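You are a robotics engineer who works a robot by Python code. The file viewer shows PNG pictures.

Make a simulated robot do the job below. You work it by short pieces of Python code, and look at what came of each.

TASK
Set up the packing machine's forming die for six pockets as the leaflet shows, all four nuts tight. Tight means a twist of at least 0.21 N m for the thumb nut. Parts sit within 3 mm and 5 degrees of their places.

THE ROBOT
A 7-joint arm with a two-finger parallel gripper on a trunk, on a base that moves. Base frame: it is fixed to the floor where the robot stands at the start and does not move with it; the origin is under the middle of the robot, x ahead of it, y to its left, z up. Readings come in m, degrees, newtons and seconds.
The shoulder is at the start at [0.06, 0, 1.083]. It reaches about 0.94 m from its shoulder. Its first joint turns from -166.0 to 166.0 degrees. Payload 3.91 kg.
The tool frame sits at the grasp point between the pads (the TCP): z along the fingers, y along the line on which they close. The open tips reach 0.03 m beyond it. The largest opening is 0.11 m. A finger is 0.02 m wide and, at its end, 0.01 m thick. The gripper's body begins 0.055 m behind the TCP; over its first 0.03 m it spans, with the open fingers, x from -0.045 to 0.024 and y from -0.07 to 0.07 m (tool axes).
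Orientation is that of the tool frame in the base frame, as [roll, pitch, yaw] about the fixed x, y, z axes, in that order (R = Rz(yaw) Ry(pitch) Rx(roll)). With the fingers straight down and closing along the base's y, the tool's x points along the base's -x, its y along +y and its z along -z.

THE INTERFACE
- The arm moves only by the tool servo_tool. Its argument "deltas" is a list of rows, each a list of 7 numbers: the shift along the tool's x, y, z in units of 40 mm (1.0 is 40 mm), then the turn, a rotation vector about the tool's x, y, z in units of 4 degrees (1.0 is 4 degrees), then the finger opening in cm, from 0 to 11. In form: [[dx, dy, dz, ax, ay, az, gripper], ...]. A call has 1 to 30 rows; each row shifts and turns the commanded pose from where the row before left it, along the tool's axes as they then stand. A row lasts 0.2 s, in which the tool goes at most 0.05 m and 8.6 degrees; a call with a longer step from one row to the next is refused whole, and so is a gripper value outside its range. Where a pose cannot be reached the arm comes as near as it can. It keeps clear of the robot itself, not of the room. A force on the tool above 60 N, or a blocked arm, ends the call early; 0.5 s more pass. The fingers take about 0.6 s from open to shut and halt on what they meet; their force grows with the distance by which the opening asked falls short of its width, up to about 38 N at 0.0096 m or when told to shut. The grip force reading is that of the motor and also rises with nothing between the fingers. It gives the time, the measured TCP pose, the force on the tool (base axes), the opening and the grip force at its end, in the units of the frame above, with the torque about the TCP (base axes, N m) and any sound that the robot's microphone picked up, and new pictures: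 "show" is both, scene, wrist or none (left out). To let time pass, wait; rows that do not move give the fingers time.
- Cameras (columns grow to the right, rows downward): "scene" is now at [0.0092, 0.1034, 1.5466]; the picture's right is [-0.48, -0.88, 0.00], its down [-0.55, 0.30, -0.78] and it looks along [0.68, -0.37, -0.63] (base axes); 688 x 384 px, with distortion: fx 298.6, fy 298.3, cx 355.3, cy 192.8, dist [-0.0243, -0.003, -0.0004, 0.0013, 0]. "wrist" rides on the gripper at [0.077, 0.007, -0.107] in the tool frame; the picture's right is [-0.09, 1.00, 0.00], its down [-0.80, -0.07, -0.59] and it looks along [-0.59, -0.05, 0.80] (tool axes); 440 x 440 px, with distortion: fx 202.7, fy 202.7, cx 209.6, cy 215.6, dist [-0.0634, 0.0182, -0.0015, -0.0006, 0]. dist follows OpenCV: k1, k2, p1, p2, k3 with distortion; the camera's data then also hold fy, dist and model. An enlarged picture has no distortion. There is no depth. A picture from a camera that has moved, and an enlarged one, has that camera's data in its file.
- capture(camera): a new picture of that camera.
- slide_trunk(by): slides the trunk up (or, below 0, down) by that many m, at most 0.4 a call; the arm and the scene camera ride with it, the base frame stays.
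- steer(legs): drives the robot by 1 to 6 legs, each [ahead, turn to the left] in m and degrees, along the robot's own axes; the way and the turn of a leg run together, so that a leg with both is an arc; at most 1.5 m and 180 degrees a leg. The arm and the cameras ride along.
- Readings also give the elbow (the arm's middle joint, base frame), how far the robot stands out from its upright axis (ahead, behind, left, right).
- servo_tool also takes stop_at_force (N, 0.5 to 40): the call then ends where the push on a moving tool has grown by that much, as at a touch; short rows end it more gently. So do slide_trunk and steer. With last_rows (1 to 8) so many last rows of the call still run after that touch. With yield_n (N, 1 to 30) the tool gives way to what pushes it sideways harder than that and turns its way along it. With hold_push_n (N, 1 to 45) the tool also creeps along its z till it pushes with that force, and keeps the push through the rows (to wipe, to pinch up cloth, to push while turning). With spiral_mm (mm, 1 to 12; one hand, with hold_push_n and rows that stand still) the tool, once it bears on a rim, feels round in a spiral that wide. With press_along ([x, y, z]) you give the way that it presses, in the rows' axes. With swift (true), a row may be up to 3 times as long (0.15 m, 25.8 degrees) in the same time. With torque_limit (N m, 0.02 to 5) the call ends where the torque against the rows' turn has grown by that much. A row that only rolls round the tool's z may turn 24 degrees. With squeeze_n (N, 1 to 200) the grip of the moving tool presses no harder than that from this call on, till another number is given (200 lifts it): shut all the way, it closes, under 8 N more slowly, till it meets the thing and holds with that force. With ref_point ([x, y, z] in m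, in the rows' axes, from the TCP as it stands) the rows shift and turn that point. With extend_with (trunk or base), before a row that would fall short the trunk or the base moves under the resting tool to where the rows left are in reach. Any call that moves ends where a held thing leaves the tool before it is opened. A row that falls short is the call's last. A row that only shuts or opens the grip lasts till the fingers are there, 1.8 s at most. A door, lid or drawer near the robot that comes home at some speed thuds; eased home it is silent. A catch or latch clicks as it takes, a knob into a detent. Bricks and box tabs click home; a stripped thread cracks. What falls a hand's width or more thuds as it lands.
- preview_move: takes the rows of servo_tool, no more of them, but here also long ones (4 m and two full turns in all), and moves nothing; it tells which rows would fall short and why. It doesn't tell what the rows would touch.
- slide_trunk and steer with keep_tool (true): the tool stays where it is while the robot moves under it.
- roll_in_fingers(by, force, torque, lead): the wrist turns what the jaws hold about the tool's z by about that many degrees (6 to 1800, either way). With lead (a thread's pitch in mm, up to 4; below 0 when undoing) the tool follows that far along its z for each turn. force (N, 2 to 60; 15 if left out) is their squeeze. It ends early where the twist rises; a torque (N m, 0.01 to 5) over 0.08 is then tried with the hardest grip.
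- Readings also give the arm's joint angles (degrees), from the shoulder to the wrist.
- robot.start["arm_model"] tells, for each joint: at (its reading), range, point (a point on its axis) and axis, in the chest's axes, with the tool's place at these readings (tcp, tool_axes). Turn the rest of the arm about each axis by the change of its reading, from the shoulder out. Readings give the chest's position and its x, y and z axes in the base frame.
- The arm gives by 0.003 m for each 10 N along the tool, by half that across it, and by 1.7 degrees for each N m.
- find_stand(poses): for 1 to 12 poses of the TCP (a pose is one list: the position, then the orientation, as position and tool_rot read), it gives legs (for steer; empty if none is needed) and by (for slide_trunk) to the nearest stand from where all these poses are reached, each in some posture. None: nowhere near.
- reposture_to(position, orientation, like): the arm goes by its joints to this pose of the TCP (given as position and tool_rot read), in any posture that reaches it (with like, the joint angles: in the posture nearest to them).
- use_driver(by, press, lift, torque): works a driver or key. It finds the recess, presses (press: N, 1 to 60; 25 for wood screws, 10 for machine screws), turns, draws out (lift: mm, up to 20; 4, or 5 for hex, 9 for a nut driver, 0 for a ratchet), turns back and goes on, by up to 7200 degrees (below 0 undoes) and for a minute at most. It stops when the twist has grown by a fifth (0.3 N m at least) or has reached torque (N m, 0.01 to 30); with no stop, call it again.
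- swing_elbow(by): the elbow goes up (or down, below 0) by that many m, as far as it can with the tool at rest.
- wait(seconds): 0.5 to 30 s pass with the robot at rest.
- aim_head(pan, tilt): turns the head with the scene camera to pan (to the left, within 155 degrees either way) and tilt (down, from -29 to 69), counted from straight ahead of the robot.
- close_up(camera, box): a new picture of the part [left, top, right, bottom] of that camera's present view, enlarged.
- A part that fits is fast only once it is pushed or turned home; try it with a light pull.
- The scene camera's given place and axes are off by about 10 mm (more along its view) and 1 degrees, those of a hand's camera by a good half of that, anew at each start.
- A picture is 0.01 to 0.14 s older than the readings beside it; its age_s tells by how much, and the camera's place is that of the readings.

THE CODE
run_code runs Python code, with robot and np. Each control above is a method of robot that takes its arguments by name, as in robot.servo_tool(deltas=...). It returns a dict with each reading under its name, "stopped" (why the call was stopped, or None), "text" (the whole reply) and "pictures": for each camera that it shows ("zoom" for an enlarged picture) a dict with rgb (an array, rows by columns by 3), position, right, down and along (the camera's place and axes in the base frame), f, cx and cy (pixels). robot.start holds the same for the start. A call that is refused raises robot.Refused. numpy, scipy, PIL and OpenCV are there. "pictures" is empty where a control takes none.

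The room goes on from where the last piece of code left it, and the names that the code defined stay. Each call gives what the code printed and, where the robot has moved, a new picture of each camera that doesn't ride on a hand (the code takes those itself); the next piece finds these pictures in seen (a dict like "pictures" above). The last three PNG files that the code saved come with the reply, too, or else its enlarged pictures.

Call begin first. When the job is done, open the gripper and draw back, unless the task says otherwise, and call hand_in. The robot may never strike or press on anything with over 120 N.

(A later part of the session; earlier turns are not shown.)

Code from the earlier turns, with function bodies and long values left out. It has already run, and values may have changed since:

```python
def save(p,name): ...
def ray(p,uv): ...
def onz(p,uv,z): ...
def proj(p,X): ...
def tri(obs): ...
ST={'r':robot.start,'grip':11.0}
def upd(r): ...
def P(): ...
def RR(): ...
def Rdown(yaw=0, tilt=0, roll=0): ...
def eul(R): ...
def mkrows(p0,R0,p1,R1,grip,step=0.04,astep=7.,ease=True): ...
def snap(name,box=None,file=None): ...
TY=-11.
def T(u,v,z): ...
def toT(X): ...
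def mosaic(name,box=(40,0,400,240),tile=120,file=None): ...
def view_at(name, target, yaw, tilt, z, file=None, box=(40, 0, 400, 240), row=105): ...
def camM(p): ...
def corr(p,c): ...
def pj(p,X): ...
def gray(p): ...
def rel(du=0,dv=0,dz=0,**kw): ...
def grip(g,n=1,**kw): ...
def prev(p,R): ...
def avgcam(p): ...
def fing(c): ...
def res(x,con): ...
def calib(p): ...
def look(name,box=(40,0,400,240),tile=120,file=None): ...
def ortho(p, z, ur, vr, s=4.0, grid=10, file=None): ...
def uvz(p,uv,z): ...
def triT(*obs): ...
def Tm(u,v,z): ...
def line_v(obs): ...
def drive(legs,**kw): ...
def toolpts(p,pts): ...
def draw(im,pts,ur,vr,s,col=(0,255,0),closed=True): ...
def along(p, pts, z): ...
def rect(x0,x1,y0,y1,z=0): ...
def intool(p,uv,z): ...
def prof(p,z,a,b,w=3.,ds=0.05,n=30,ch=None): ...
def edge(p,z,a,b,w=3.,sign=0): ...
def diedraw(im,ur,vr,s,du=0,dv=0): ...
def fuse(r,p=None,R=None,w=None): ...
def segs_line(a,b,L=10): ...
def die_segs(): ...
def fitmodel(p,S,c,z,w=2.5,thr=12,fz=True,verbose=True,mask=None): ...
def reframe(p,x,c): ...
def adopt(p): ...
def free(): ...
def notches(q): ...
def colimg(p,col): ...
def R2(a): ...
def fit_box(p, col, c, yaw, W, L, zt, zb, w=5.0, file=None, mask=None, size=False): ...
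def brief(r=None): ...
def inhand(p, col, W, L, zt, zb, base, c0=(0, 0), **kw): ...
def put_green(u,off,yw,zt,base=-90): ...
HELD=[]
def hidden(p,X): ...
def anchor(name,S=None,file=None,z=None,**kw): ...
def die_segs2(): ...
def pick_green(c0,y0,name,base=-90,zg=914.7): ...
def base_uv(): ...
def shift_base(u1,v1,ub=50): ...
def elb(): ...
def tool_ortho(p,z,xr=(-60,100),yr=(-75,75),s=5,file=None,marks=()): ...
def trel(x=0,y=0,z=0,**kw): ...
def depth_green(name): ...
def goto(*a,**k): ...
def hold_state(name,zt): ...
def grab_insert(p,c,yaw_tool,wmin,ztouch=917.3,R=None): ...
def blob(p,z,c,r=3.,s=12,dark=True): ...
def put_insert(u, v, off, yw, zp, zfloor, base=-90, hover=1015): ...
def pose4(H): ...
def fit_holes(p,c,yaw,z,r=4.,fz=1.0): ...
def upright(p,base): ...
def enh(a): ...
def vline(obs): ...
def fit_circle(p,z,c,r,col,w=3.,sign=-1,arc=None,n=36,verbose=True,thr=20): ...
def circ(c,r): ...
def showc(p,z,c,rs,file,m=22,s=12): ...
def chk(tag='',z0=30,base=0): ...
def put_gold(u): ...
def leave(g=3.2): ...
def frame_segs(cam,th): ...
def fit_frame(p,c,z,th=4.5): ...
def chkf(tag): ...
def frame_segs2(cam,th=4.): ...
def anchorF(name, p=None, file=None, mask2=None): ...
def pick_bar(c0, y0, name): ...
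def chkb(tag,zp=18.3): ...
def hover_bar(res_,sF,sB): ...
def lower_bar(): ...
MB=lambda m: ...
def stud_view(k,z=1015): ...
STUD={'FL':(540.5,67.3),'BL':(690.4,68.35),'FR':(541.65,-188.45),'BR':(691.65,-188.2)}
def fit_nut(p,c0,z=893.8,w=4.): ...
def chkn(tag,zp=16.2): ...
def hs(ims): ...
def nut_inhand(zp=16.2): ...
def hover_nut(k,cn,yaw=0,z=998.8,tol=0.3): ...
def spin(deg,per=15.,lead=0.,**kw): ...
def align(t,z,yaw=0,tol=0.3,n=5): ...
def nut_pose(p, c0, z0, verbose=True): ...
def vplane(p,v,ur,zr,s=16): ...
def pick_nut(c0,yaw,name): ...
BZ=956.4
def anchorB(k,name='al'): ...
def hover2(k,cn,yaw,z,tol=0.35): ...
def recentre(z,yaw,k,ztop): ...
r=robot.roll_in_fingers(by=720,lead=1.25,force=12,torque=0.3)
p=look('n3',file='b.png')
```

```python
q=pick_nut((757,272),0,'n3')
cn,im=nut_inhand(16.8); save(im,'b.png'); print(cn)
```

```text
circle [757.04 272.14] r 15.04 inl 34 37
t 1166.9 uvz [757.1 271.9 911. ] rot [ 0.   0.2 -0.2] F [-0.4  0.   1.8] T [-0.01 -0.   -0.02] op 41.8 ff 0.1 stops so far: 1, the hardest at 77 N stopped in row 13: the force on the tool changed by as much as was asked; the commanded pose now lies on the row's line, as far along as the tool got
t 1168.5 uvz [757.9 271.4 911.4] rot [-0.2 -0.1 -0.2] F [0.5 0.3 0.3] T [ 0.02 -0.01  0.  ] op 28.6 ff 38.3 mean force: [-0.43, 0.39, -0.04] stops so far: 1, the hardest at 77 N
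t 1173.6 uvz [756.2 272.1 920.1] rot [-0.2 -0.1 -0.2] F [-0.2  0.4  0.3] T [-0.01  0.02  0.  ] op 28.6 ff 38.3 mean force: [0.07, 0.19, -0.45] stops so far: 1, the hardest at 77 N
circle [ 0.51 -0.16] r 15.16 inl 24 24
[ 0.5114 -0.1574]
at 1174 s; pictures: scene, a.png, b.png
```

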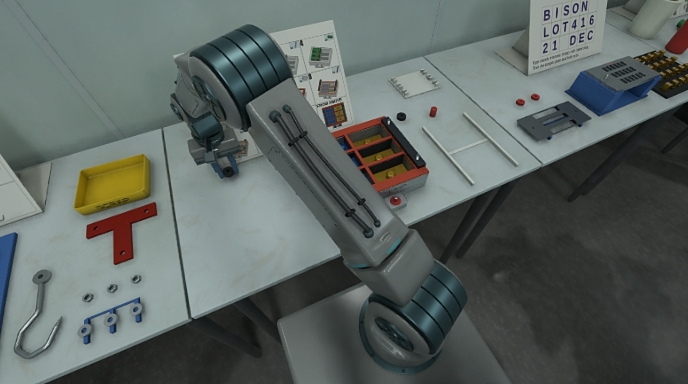

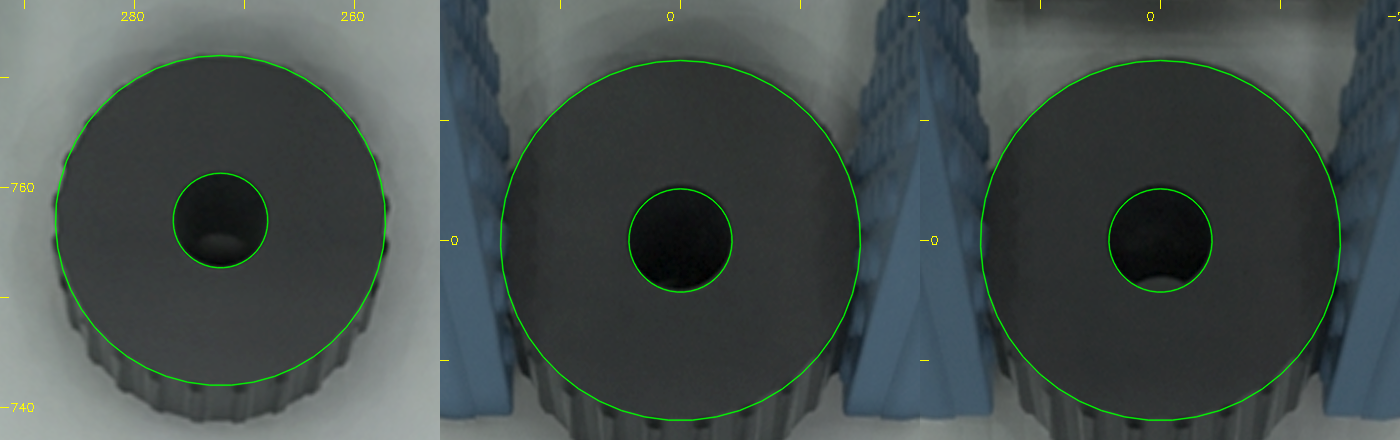

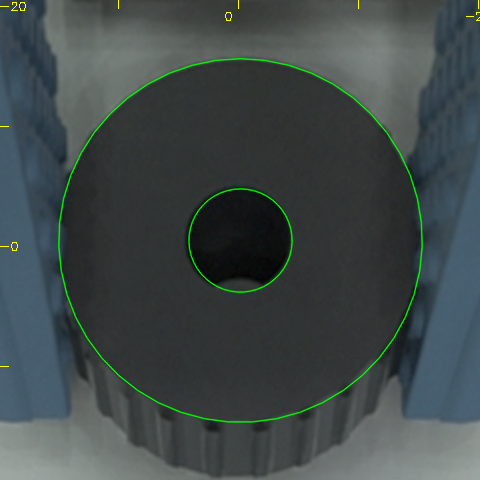

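```python
HELD[:]=[(-16,16,-16,16,16,32)]
free(); goto(Tm(750,272,950),step=0.005,quiet=True); goto(Tm(720,265,1040),step=0.012,quiet=True)
t=np.array(STUD['FR'])-cn
goto(Tm(*t,1040),Rdown(TY),step=0.02); print(ST['r']['joint angles'])
q=anchorB('FR'); save(q,'b.png')
cn2,im=nut_inhand(16.8)
save(hs([showc(q,967.5,STUD['FR'],[3,4,15],None,m=25,s=12),showc(q,BZ,STUD['FR'],[4.6,11.85],None,m=25,s=12)]),'a.png')
```

```text
t 1182.9 uvz [ 543.1 -187.3 1036.9] rot [ 0.  -0.2  0.2] F [ 0.3  0.1 -0.1] T [0.02 0.01 0.  ] op 28.6 ff 38.1 stops so far: 1, the hardest at 77 N
[17.4, 12.7, -19.3, 119.0, 5.7, 49.1, -41.0]
fit du,dv -0.00 0.05 yaw 0.01 dz -0.01; inliers 48/53 (u 38, v 10) rms 0.15
   tool [ 541.43 -188.32 1038.37] [ 0.03 -0.19  0.32] shift [-0.8 -0.3  0.1]
   bar edge []
circle [ 0.69 -0.15] r 15.02 inl 24 24
at 1183 s; pictures: scene, b.png, a.png
```

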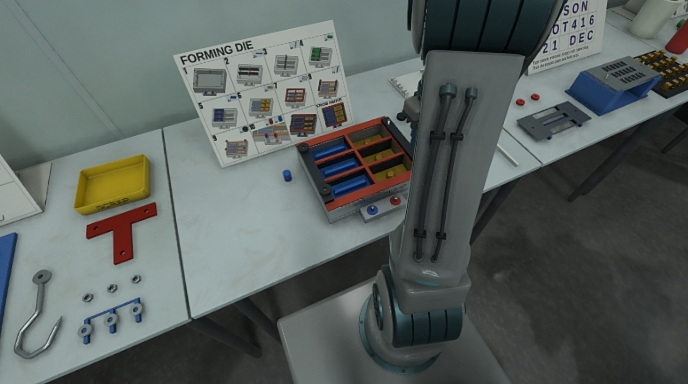

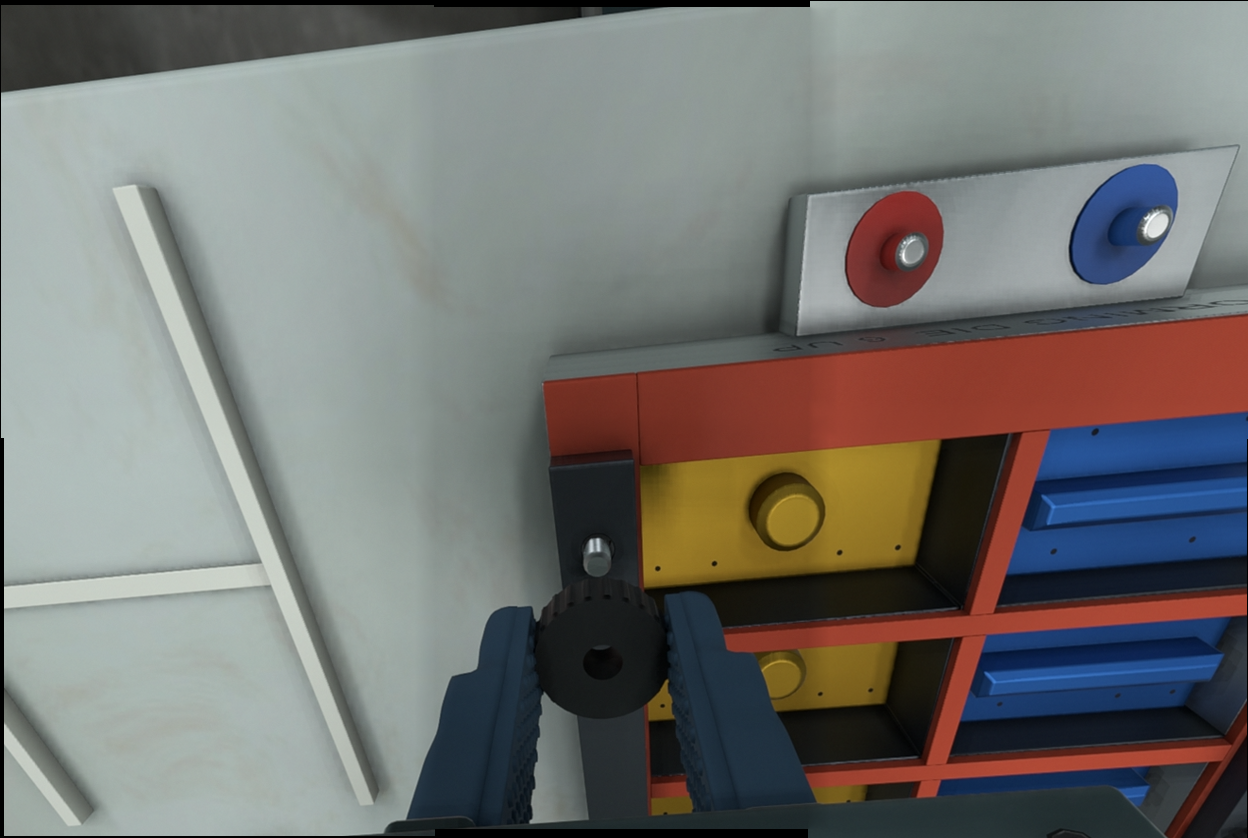

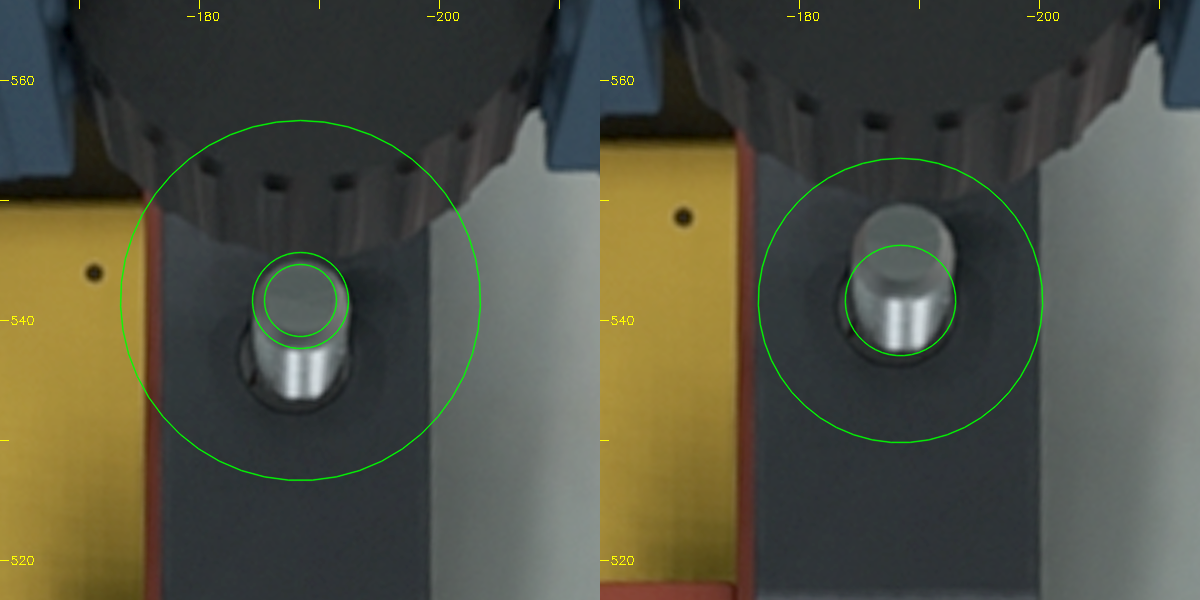

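```python
cn=(cn+cn2)/2
t=hover2('FR',cn,0,1002,tol=0.5)
r=goto(Tm(*t,989),step=0.001,stop_at_force=3)
r=upd(robot.wait(seconds=0.5)); brief(r); print(r['joint angles'])
q,im=chkn('x',16.8); save(im,'a.png')
```

```text
fit du,dv 0.03 0.02 yaw -0.01 dz -0.04; inliers 33/39 (u 27, v 6) rms 0.17
   tool [ 541.34 -187.8  1002.41] [-0.01 -0.17  0.36] shift [-0.2  0.2  0.3]
   bar edge []
err [0.29 0.49]
t 1188.1 uvz [ 542.1 -189.8  990.2] rot [ 0.  -0.2  0.2] F [-0.1 -0.4 -0.2] T [0.03 0.01 0.  ] op 28.5 ff 38.1 stops so far: 1, the hardest at 77 N stopped in row 13: the force on the tool changed by as much as was asked; the commanded pose now lies on the row's line, as far along as the tool got
t 1188.7 uvz [ 542.  -189.8  990.2] rot [ 0.  -0.2  0.2] F [ 1.2 -2.6  0.3] T [ 0.02 -0.02  0.04] op 28.5 ff 37.9 mean force: [0.04, -2.09, 0.64] stops so far: 1, the hardest at 77 N
[18.7, 17.3, -18.1, 122.0, 8.2, 41.6, -43.3]
at 1189 s; pictures: scene, b.png, a.png
```

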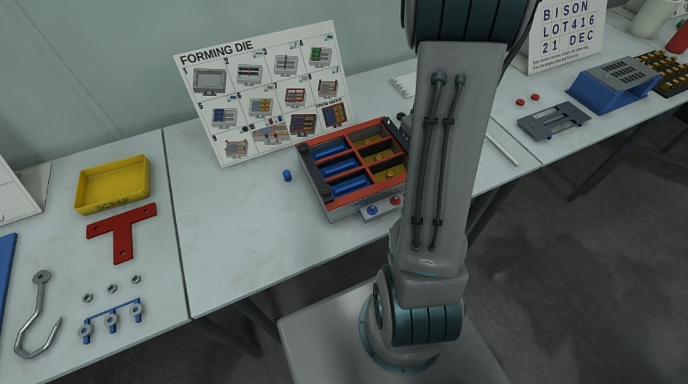

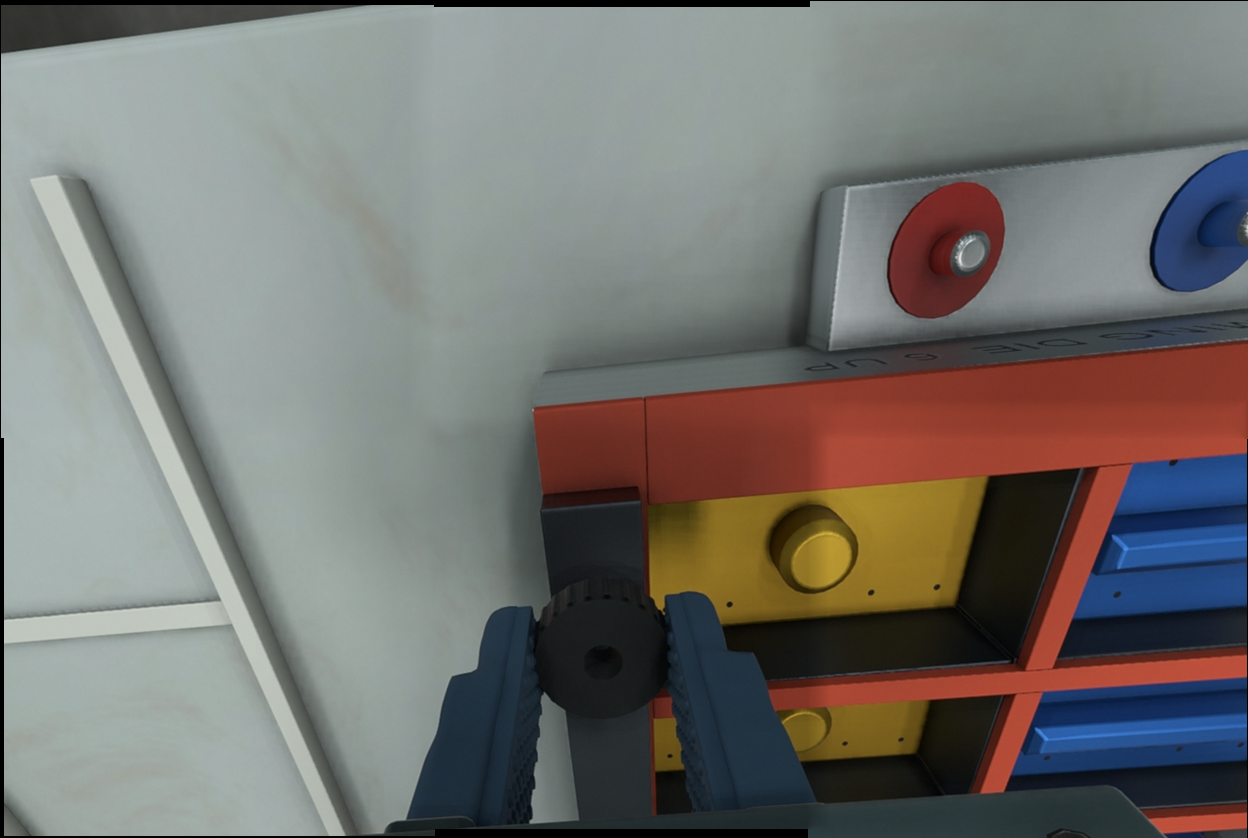

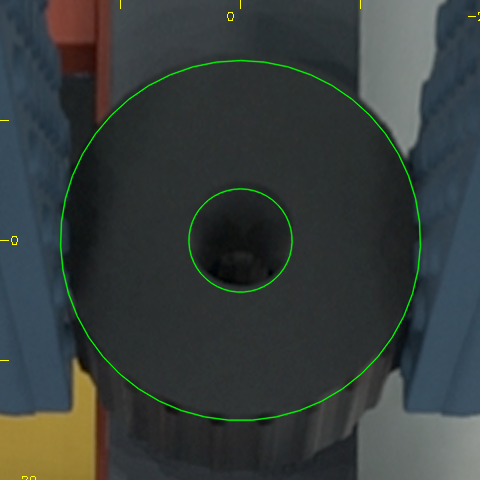

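```python
r=spin(150,per=10,hold_push_n=3,torque_limit=0.25); print(r['joint angles'])
grip(3.8,2); HELD[:]=[]
p=look('x',box=(150,120,270,240),tile=120); print((toT(p['tcp'])*1000).round(1)); adopt(p)
save(nut_pose(p,STUD['FR'],974.5),'a.png')
```

```text
t 1192.0 uvz [ 541.1 -189.6  990.9] rot [  -0.     0.2 -149.7] F [-4.1 -3.   2.7] T [-0.22  0.13  0.04] op 28.5 ff 38.3 stops so far: 1, the hardest at 77 N
[-7.6, 23.9, -50.2, 122.0, 26.1, 45.2, 90.0]
t 1193.2 uvz [ 541.1 -189.6  990.8] rot [   0.1    0.1 -149.8] F [0.1 0.2 0. ] T [-0.06  0.02 -0.02] op 37.7 ff 0.1 mean force: [-0.08, 0.05, -0.14] stops so far: 1, the hardest at 77 N
[ 541.7 -189.3  991. ]
at 1193 s; pictures: scene, a.png
```

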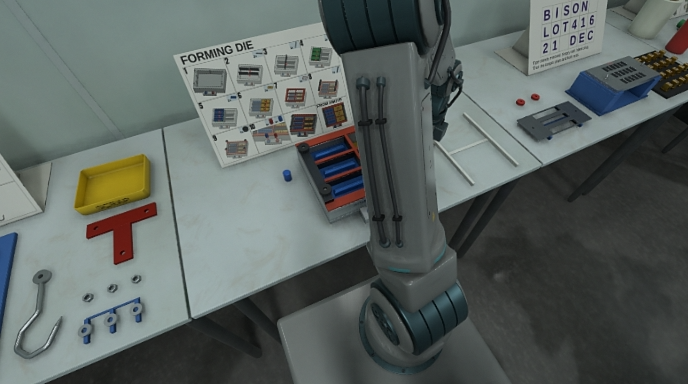

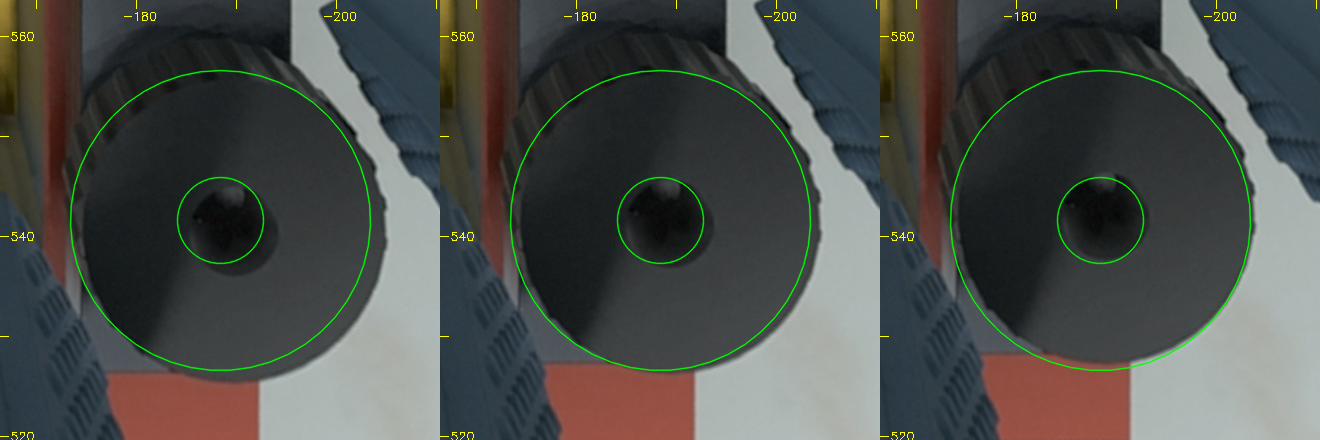

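```python
def tighten(k,z0=993.5,c=None):
    c=STUD[k] if c is None else c
    goto(Tm(*c,z0),None,step=0.003,quiet=True)
    tot=0
    for i in range(3):
        r=robot.roll_in_fingers(by=1080,lead=1.25,force=12,torque=0.3); free(); fuse(r); brief(r); print(r['joint angles'])
        if r['stopped'] or 'stopped' in r['text'] or P()[2]<0.9875: break
    p=look('x',box=(150,120,270,240),tile=120)
    print((toT(p['tcp'])*1000).round(1))
    save(nut_pose(p,STUD[k],970.5),'a.png'); return r
r=tighten('FR',c=(541.5,-189.2))
```

```text
t 1254.4 uvz [ 541.7 -187.6  990.3] rot [ -0.5  -0.1 109. ] F [-0.2 -0.2  0.1] T [0.   0.03 0.  ] op 45.6 ff 0.1 mean force: [0.05, -0.04, -0.27] stops so far: 1, the hardest at 77 N fingers rolled: 1000.0 strokes: 7
[-22.4, 38.2, -73.4, 122.3, 46.8, 55.5, 172.5]
t 1296.0 uvz [ 542.4 -187.7  988.4] rot [ -0.    0.6 173.6] F [ 0.1 -0.6  0.7] T [ 0.02 -0.02 -0.01] op 44.8 ff 0.2 mean force: [-0.11, -0.19, 0.28] stops so far: 1, the hardest at 77 N fingers rolled: 286.0 strokes: 5 stopped: the twist at the wrist rose to the torque asked for
[-11.9, 26.3, -56.0, 122.4, 31.2, 46.1, 121.9]
[ 542.8 -188.3  988.4]
at 1296 s; pictures: scene, a.png
```

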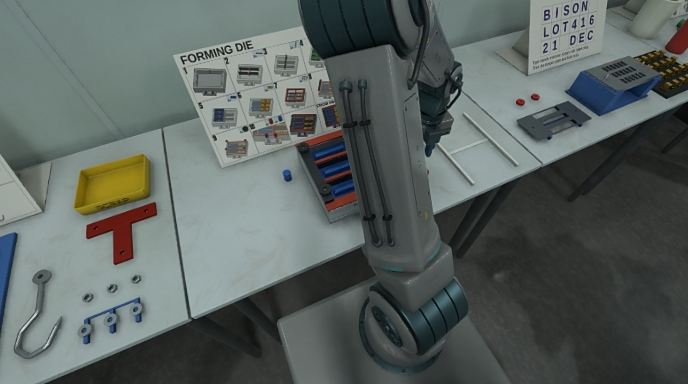

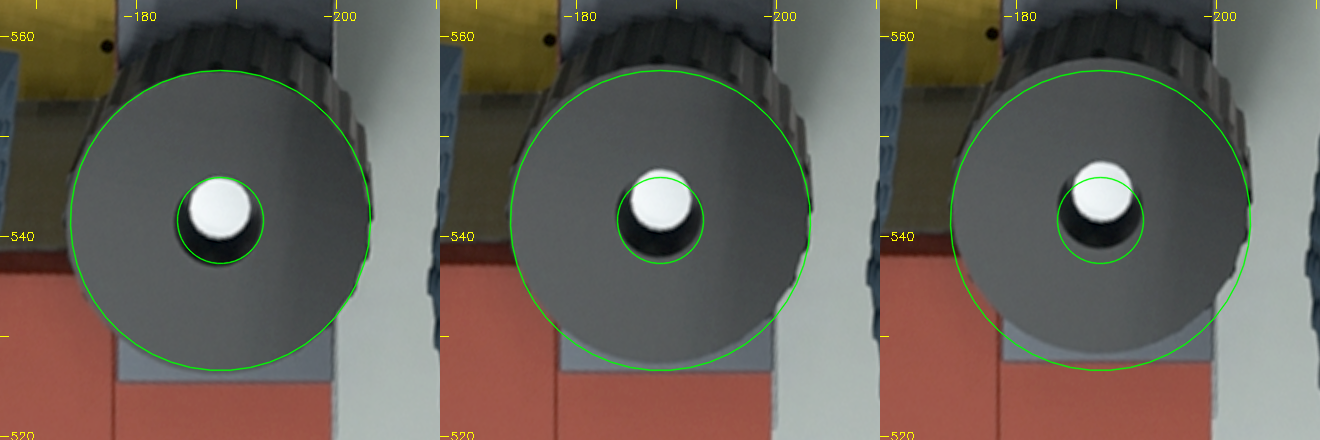

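```python
rel(dz=0.05,step=0.008,quiet=True)
goto(Tm(580,-210,1040),Rdown(TY-100),step=0.02,astep=6,grip=4.2,quiet=True)
goto(Tm(755,-282,1030),Rdown(TY),step=0.02,astep=6)
goto(Tm(760,-282,985),step=0.01); print(ST['r']['joint angles'])
p=look('n4',file='b.png'); save(showc(p,893.8,(763.5,-282),[4.3,15],None,m=25,s=10),'a.png')
```

```text
t 1305.5 uvz [ 754.3 -281.1 1029.8] rot [ 0.1  0.2 -0.3] F [-0.4  0.2  0.2] T [0.01 0.01 0.  ] op 41.8 ff 0.1 stops so far: 1, the hardest at 77 N
t 1307.0 uvz [ 758.7 -282.9  985.3] rot [ 0.1  0.2 -0.4] F [-0.3 -1.5  1.1] T [-0.01  0.01  0.02] op 41.8 ff 0.2 stops so far: 1, the hardest at 77 N
[24.3, 48.3, -10.9, 67.7, 8.9, 65.0, -35.7]
at 1307 s; pictures: scene, b.png, a.png
```

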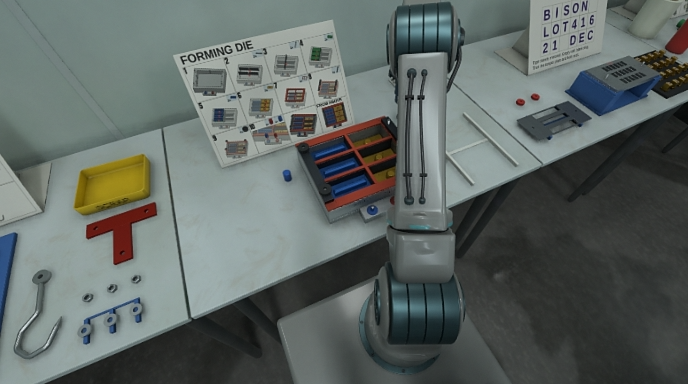

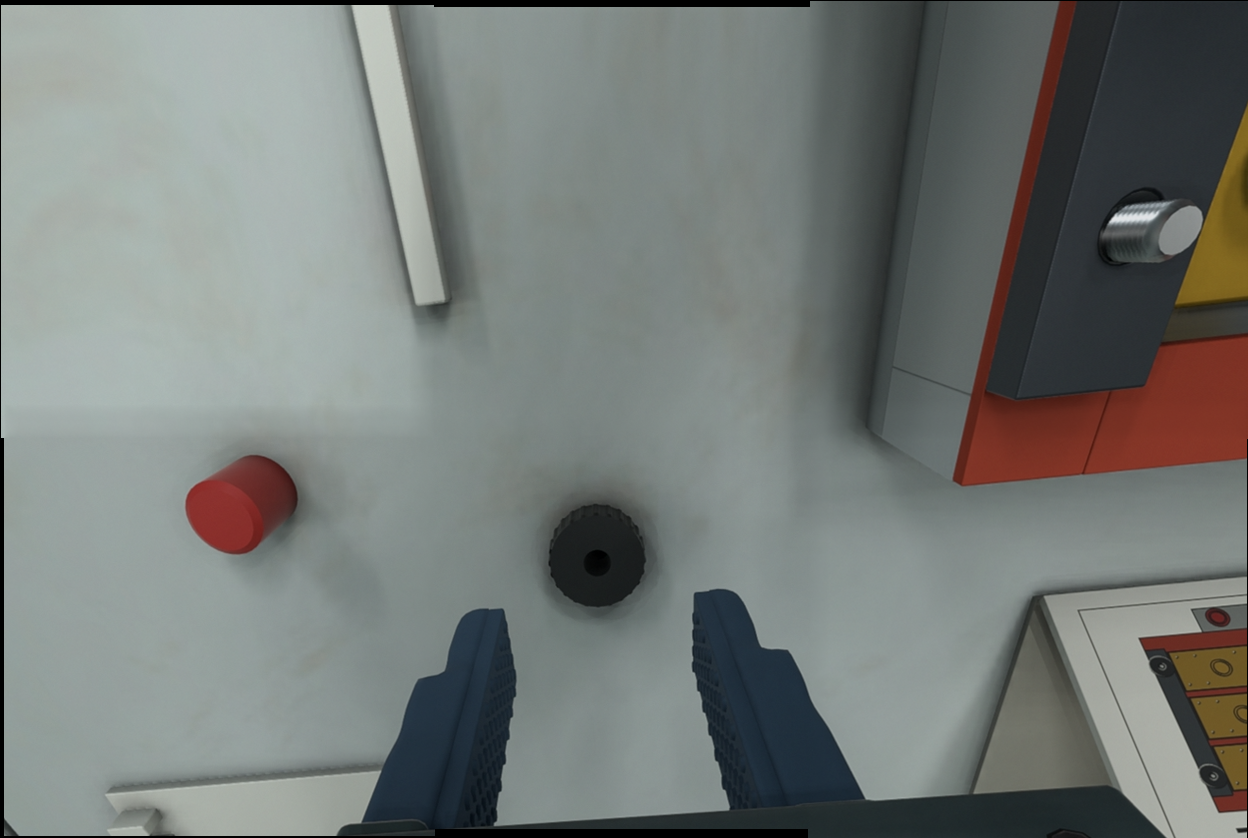

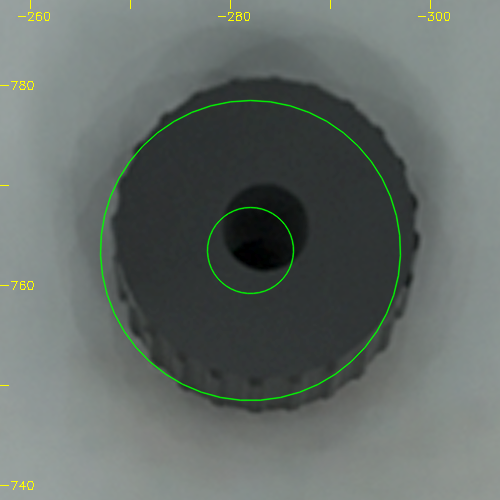

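```python
q=pick_nut((765.7,-283.6),0,'n4')
cn,im=nut_inhand(16.8); save(im,'b.png'); print(cn)
```

```text
circle [ 764.73 -282.67] r 15.18 inl 34 37
t 1313.4 uvz [ 764.4 -282.8  909.5] rot [-0.1 -0.1  0.2] F [0.7 1.1 0.6] T [0.03 0.02 0.02] op 41.9 ff 0.1 stops so far: 1, the hardest at 77 N stopped in row 13: the force on the tool changed by as much as was asked; the commanded pose now lies on the row's line, as far along as the tool got
t 1314.7 uvz [ 764.4 -282.8  909.5] rot [-0.1 -0.1  0.2] F [-0.7 -1.  -0.2] T [0.   0.   0.03] op 28.6 ff 38.1 mean force: [0.25, -0.1, 0.13] stops so far: 1, the hardest at 77 N
t 1319.8 uvz [ 764.4 -281.8  919.7] rot [-0.1 -0.1  0.2] F [ 0.1  0.8 -0.6] T [-0.01  0.05 -0.04] op 28.6 ff 37.4 mean force: [0.25, 0.09, -0.08] stops so far: 1, the hardest at 77 N
circle [ 1.42 -0.07] r 15.17 inl 24 24
[ 1.4152 -0.0653]
at 1320 s; pictures: scene, a.png, b.png
```

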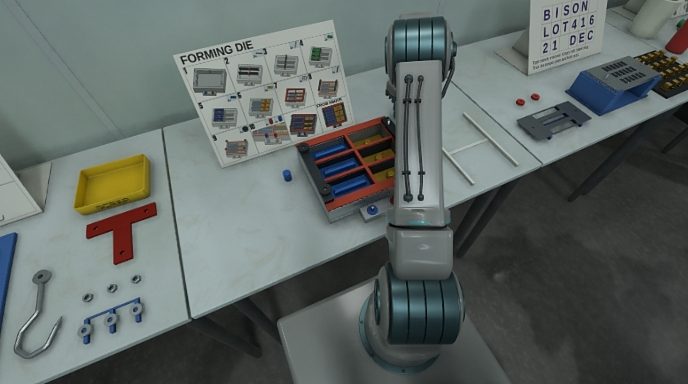

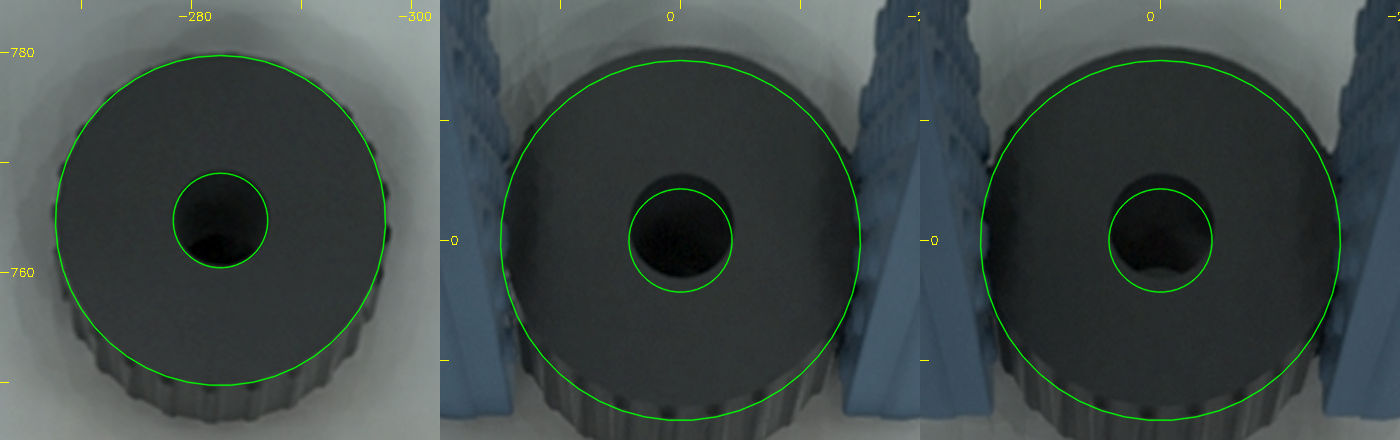

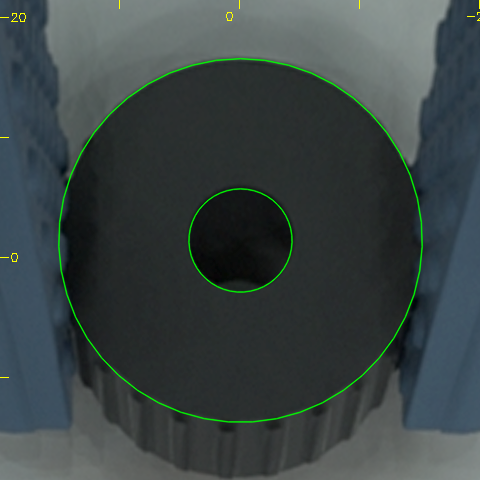

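```python
cn,im=nut_inhand(16.0)
HELD[:]=[(-16,16,-16,16,16,32)]
free(); goto(Tm(764,-283,950),step=0.005,quiet=True); goto(Tm(760,-280,1040),step=0.012,quiet=True)
t=np.array(STUD['BR'])-cn
goto(Tm(*t,1040),Rdown(TY),step=0.015); print(ST['r']['joint angles'])
q=anchorB('BR'); save(q,'b.png')
cn2,im=nut_inhand(16.0)
save(hs([showc(q,967.5,STUD['BR'],[3,4,15],None,m=25,s=12),showc(q,BZ,STUD['BR'],[4.6,11.85],None,m=25,s=12)]),'a.png')
```

```text
circle [ 0.94 -0.05] r 15.09 inl 24 24
t 1325.9 uvz [ 691.8 -188.8 1039.9] rot [0.1 0.2 0.1] F [-0.1  0.2  0.2] T [-0.02 -0.04  0.01] op 28.6 ff 38.4 stops so far: 1, the hardest at 77 N
[17.6, 29.2, -10.5, 92.4, 5.9, 59.0, -30.6]
fit du,dv 0.01 -0.01 yaw -0.00 dz -0.01; inliers 54/61 (u 39, v 15) rms 0.16
   tool [ 691.87 -189.36 1041.05] [0.03 0.   0.15] shift [-0.  -1.   0.8]
   bar edge [np.float64(-0.35), np.float64(-0.35), np.float64(-0.35), np.float64(-0.35), np.float64(-0.35), np.float64(-0.35), np.float64(-0.4)]
   tool [ 691.87 -189.01 1041.05]
circle [ 0.92 -0.06] r 15.04 inl 24 24
at 1326 s; pictures: scene, b.png, a.png
```

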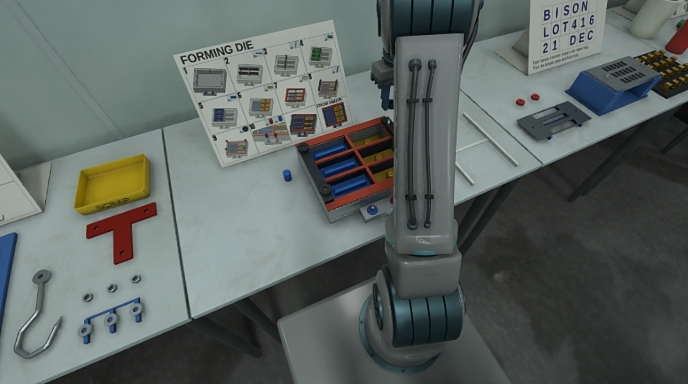

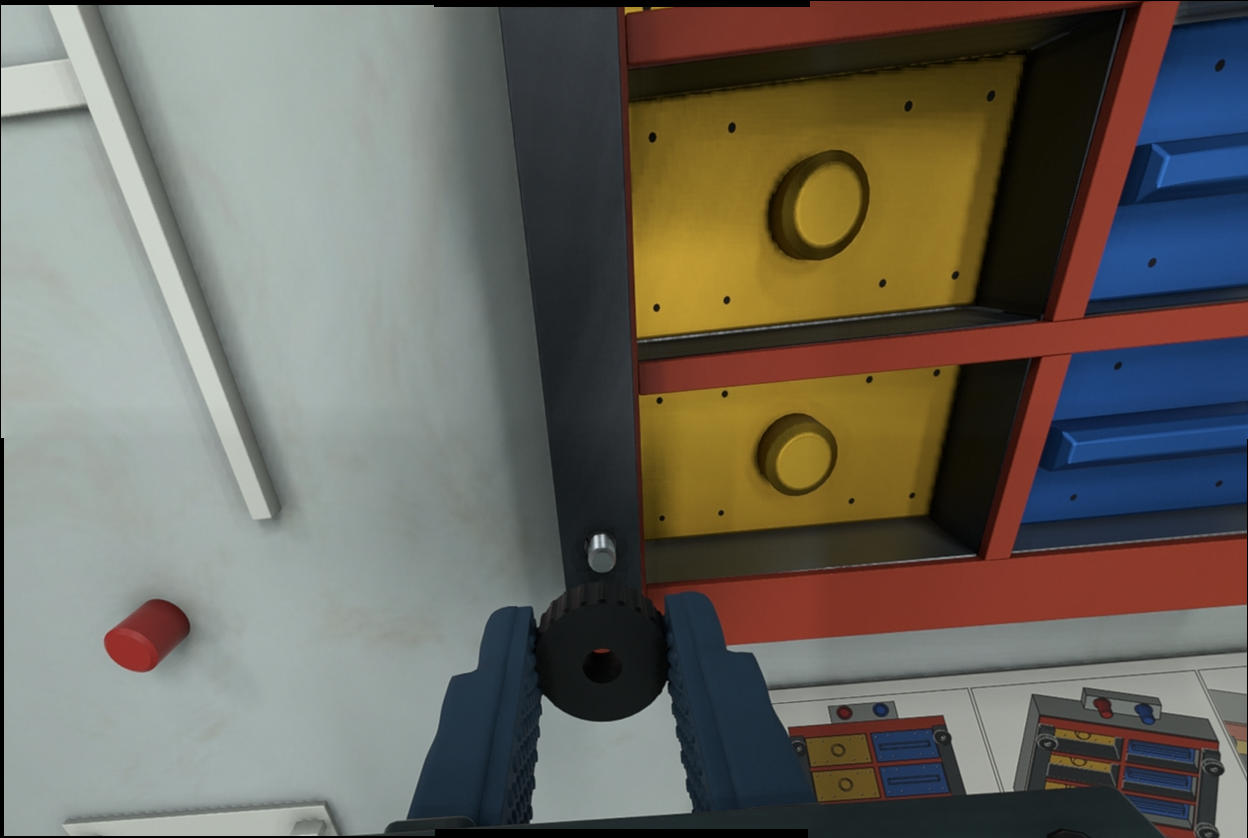

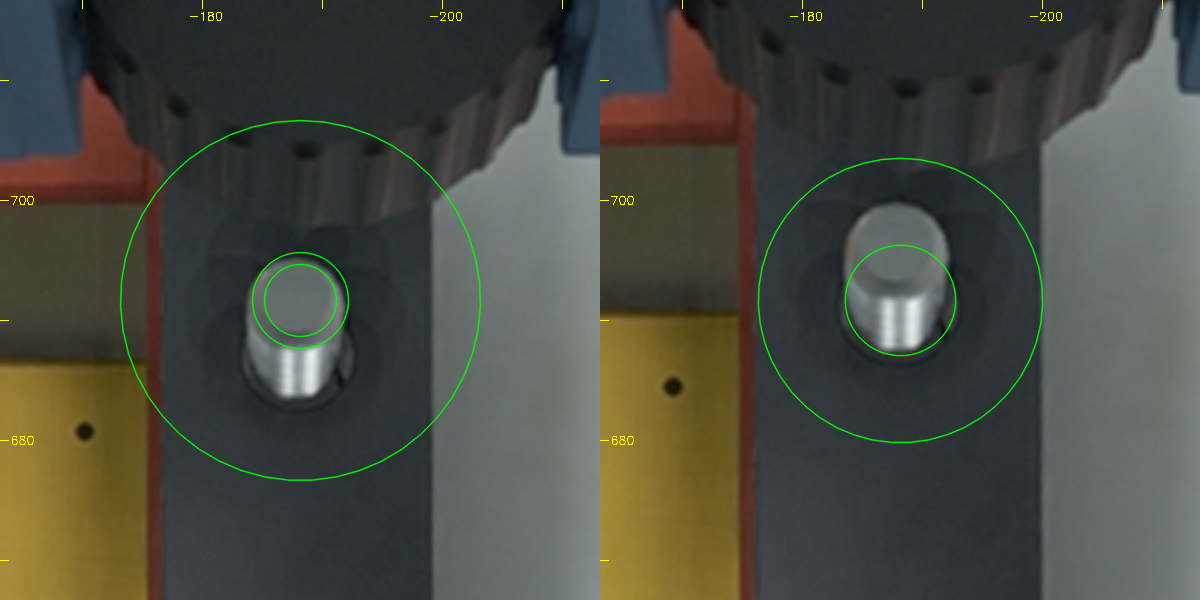

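```python
STUD['BR']=(691.75,-188.2)
t=hover2('BR',cn+[0,-0.3],0,1001.5,tol=0.5)
r=goto(Tm(*t,988),step=0.001,stop_at_force=3)
r=upd(robot.wait(seconds=0.5)); brief(r); print(r['joint angles'])
q,im=chkn('x',16.0); save(im,'a.png')
```

```text
fit du,dv 0.04 0.06 yaw -0.01 dz -0.06; inliers 36/42 (u 27, v 9) rms 0.18
   tool [ 690.03 -186.97 1001.64] [0.12 0.14 0.19] shift [-0.6 -0.5  1.2]
   bar edge [np.float64(-0.4), np.float64(-0.45), np.float64(-0.45), np.float64(-0.45), np.float64(-0.5), np.float64(-0.5), np.float64(-0.5)]
   tool [ 690.03 -186.52 1001.64]
fit du,dv 0.00 0.01 yaw 0.00 dz -0.03; inliers 37/43 (u 27, v 10) rms 0.19
   tool [ 690.1  -187.71 1001.39] [-0.11 -0.21 -0.28] shift [-0.6 -0.3  0.3]
   bar edge [np.float64(-0.45), np.float64(-0.45), np.float64(-0.45), np.float64(-0.5), np.float64(-0.5), np.float64(-0.5), np.float64(-0.5)]
   tool [ 690.1  -187.21 1001.39]
fit du,dv -0.01 -0.01 yaw 0.02 dz -0.02; inliers 37/42 (u 26, v 11) rms 0.20
   tool [ 690.71 -188.38 1001.52] [-0.16 -0.28 -0.38] shift [-0.9 -0.4  1.2]
   bar edge [np.float64(-0.5), np.float64(-0.5), np.float64(-0.55), np.float64(-0.55), np.float64(-0.55), np.float64(-0.55), np.float64(-0.55)]
   tool [ 690.71 -187.83 1001.52]
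err [-0.1   0.01]
t 1330.7 uvz [ 690.9 -189.1  996.2] rot [-0.2 -0.3 -0.4] F [-0.4  0.6 -0.9] T [-0.02  0.03  0.01] op 28.6 ff 38.2 stops so far: 1, the hardest at 77 N stopped in row 8: the force on the tool changed by as much as was asked; the commanded pose now lies on the row's line, as far along as the tool got
t 1331.2 uvz [ 690.9 -189.1  996.2] rot [-0.2 -0.3 -0.4] F [ 0.2  0.6 -1.1] T [-0.    0.01  0.02] op 28.6 ff 38.1 mean force: [0.12, 0.26, -0.38] stops so far: 1, the hardest at 77 N
[17.9, 32.1, -10.0, 95.6, 6.7, 52.5, -30.8]
at 1331 s; pictures: scene, b.png, a.png
```

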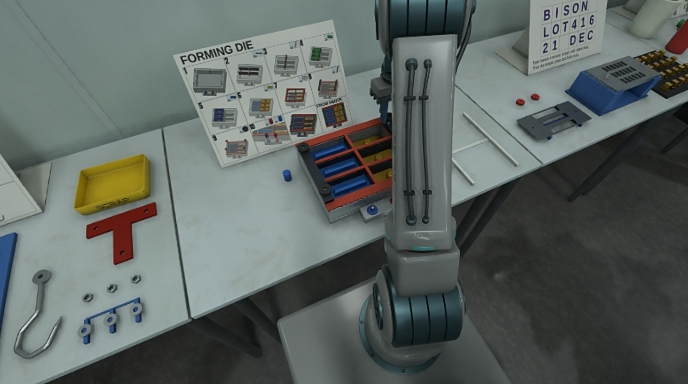

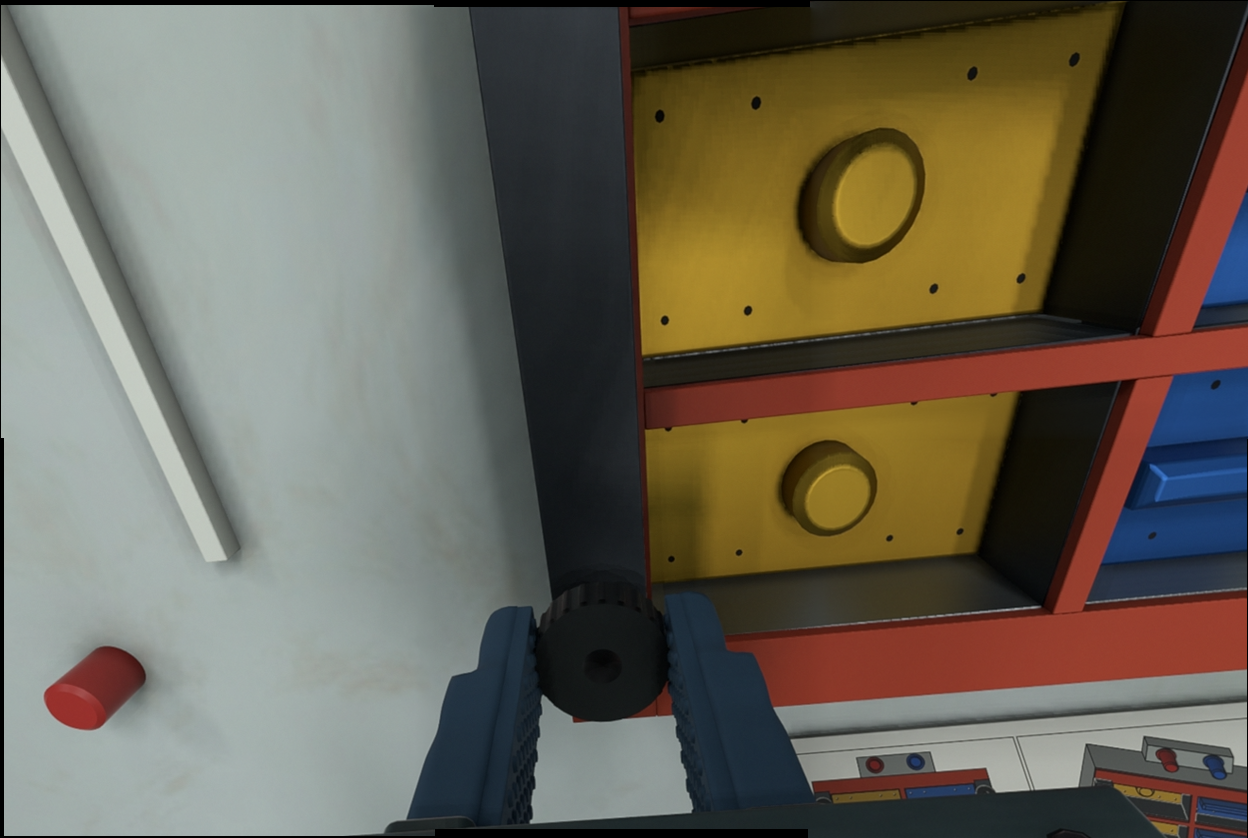

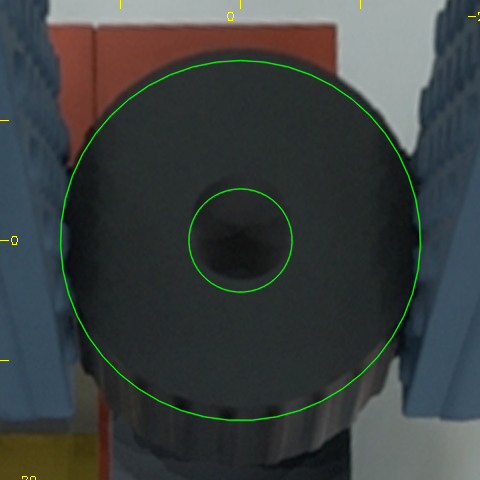

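```python
q=anchorB('BR'); print(t)
r=goto(Tm(*t,988),step=0.001,stop_at_force=4)
r=upd(robot.wait(seconds=0.5)); brief(r)
q,im=chkn('x',16.0); save(im,'a.png')
```

```text
fit du,dv 0.01 0.02 yaw 0.01 dz -0.04; inliers 33/40 (u 25, v 8) rms 0.17
   tool [ 690.92 -188.79  996.81] [-0.18 -0.31 -0.36] shift [-0.6  0.5  0.9]
   bar edge [np.float64(-0.4), np.float64(-0.45), np.float64(-0.45), np.float64(-0.45), np.float64(-0.45), np.float64(-0.45), np.float64(-0.5)]
   tool [ 690.92 -188.34  996.81]
[ 690.8134 -187.8452]
t 1333.0 uvz [ 691.1 -187.2  990.1] rot [-0.1 -0.3 -0.4] F [-1.3  1.9  0.9] T [ 0.05  0.02 -0.04] op 28.6 ff 38.1 stops so far: 1, the hardest at 77 N stopped in row 7: the force on the tool changed by as much as was asked; the commanded pose now lies on the row's line, as far along as the tool got
t 1333.5 uvz [ 691.1 -187.2  990.1] rot [-0.1 -0.3 -0.4] F [-2.   0.9  0.6] T [0.04 0.04 0.03] op 28.6 ff 38.0 mean force: [-0.68, 1.18, 0.97] stops so far: 1, the hardest at 77 N
at 1334 s; pictures: scene, a.png
```

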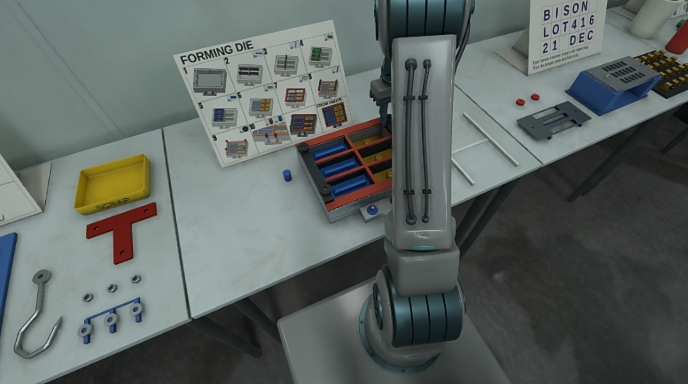

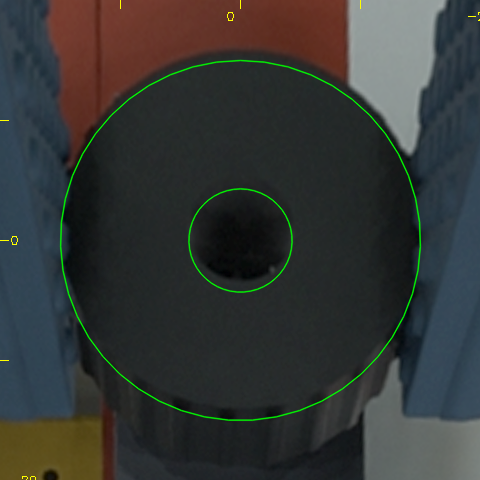

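```python
r=spin(150,per=10,hold_push_n=3,torque_limit=0.25,ref_point=[-cn[0]/1000,cn[1]/1000,0.02]); print(r['joint angles'])
grip(3.8,2); HELD[:]=[]
p=look('x',box=(150,120,270,240),tile=120); print((toT(p['tcp'])*1000).round(1)); adopt(p)
save(nut_pose(p,STUD['BR'],974.5),'a.png')
```

```text
t 1337.0 uvz [ 690.8 -187.4  989.6] rot [  -0.1   -0.2 -150.6] F [-5.5  0.7  1.3] T [-0.    0.02  0.05] op 28.6 ff 38.6 stops so far: 1, the hardest at 77 N
[-5.3, 39.9, -44.0, 95.5, 31.6, 57.9, 100.4]
t 1338.6 uvz [ 690.4 -187.6  989.7] rot [   0.    -0.1 -151.2] F [-0.1 -0.2  0.2] T [-0.02 -0.   -0.01] op 37.4 ff 0.0 mean force: [-0.16, 0.2, 0.19] stops so far: 1, the hardest at 77 N
[ 691.6 -188.1  990.2]
at 1339 s; pictures: scene, a.png
```

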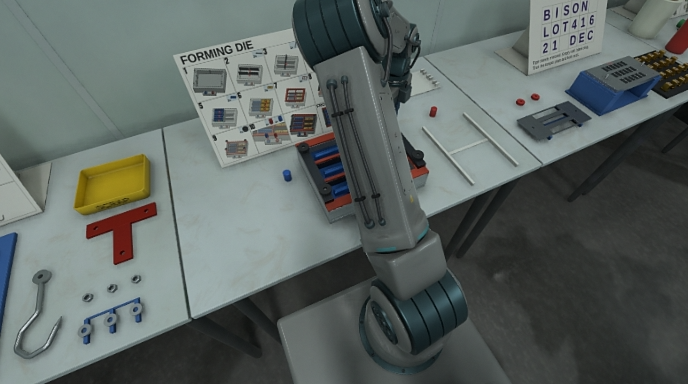

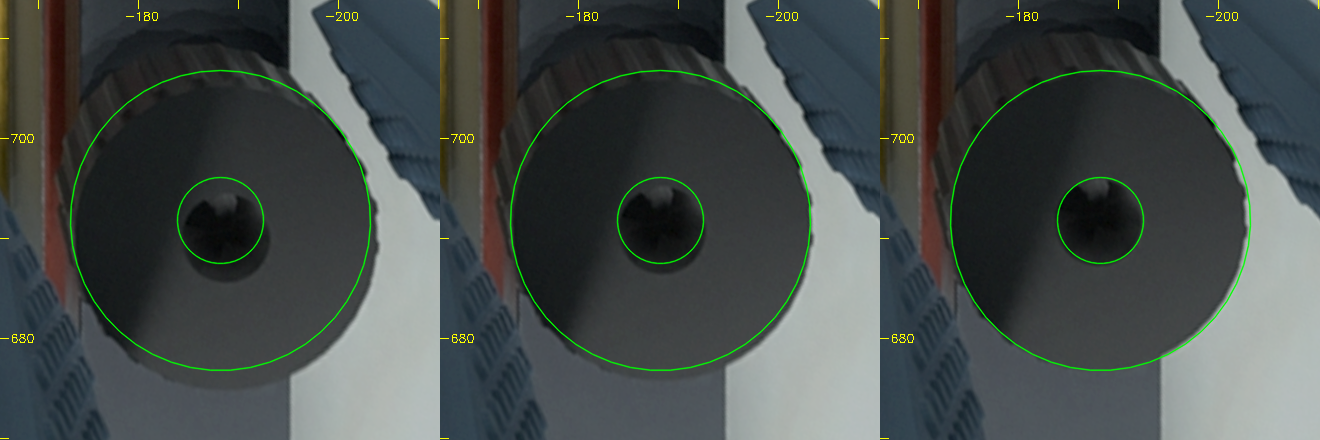

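```python
r=tighten('BR',c=(691.0,-188.0))
```

```text
t 1398.8 uvz [ 691.1 -186.9  987.5] rot [  0.7   0.4 138.7] F [-0.   0.6 -0.3] T [-0.02 -0.01  0.  ] op 44.9 ff 0.1 mean force: [-0.18, 0.18, 0.02] stops so far: 1, the hardest at 77 N fingers rolled: 970.0 strokes: 6
[-11.2, 43.9, -53.5, 96.1, 39.0, 60.3, 165.9]
t 1446.2 uvz [ 692.  -188.4  987. ] rot [ -0.4  -0.6 -92.4] F [-0.3  0.1  0.5] T [-0.01  0.01  0.04] op 45.4 ff 0.0 mean force: [0.2, 0.0, 0.12] stops so far: 1, the hardest at 77 N fingers rolled: 461.0 strokes: 5 stopped: the twist at the wrist rose to the torque asked for
[8.4, 34.5, -22.9, 95.7, 15.2, 53.0, 54.7]
[ 692.3 -188.2  986.6]
at 1446 s; pictures: scene, a.png
```

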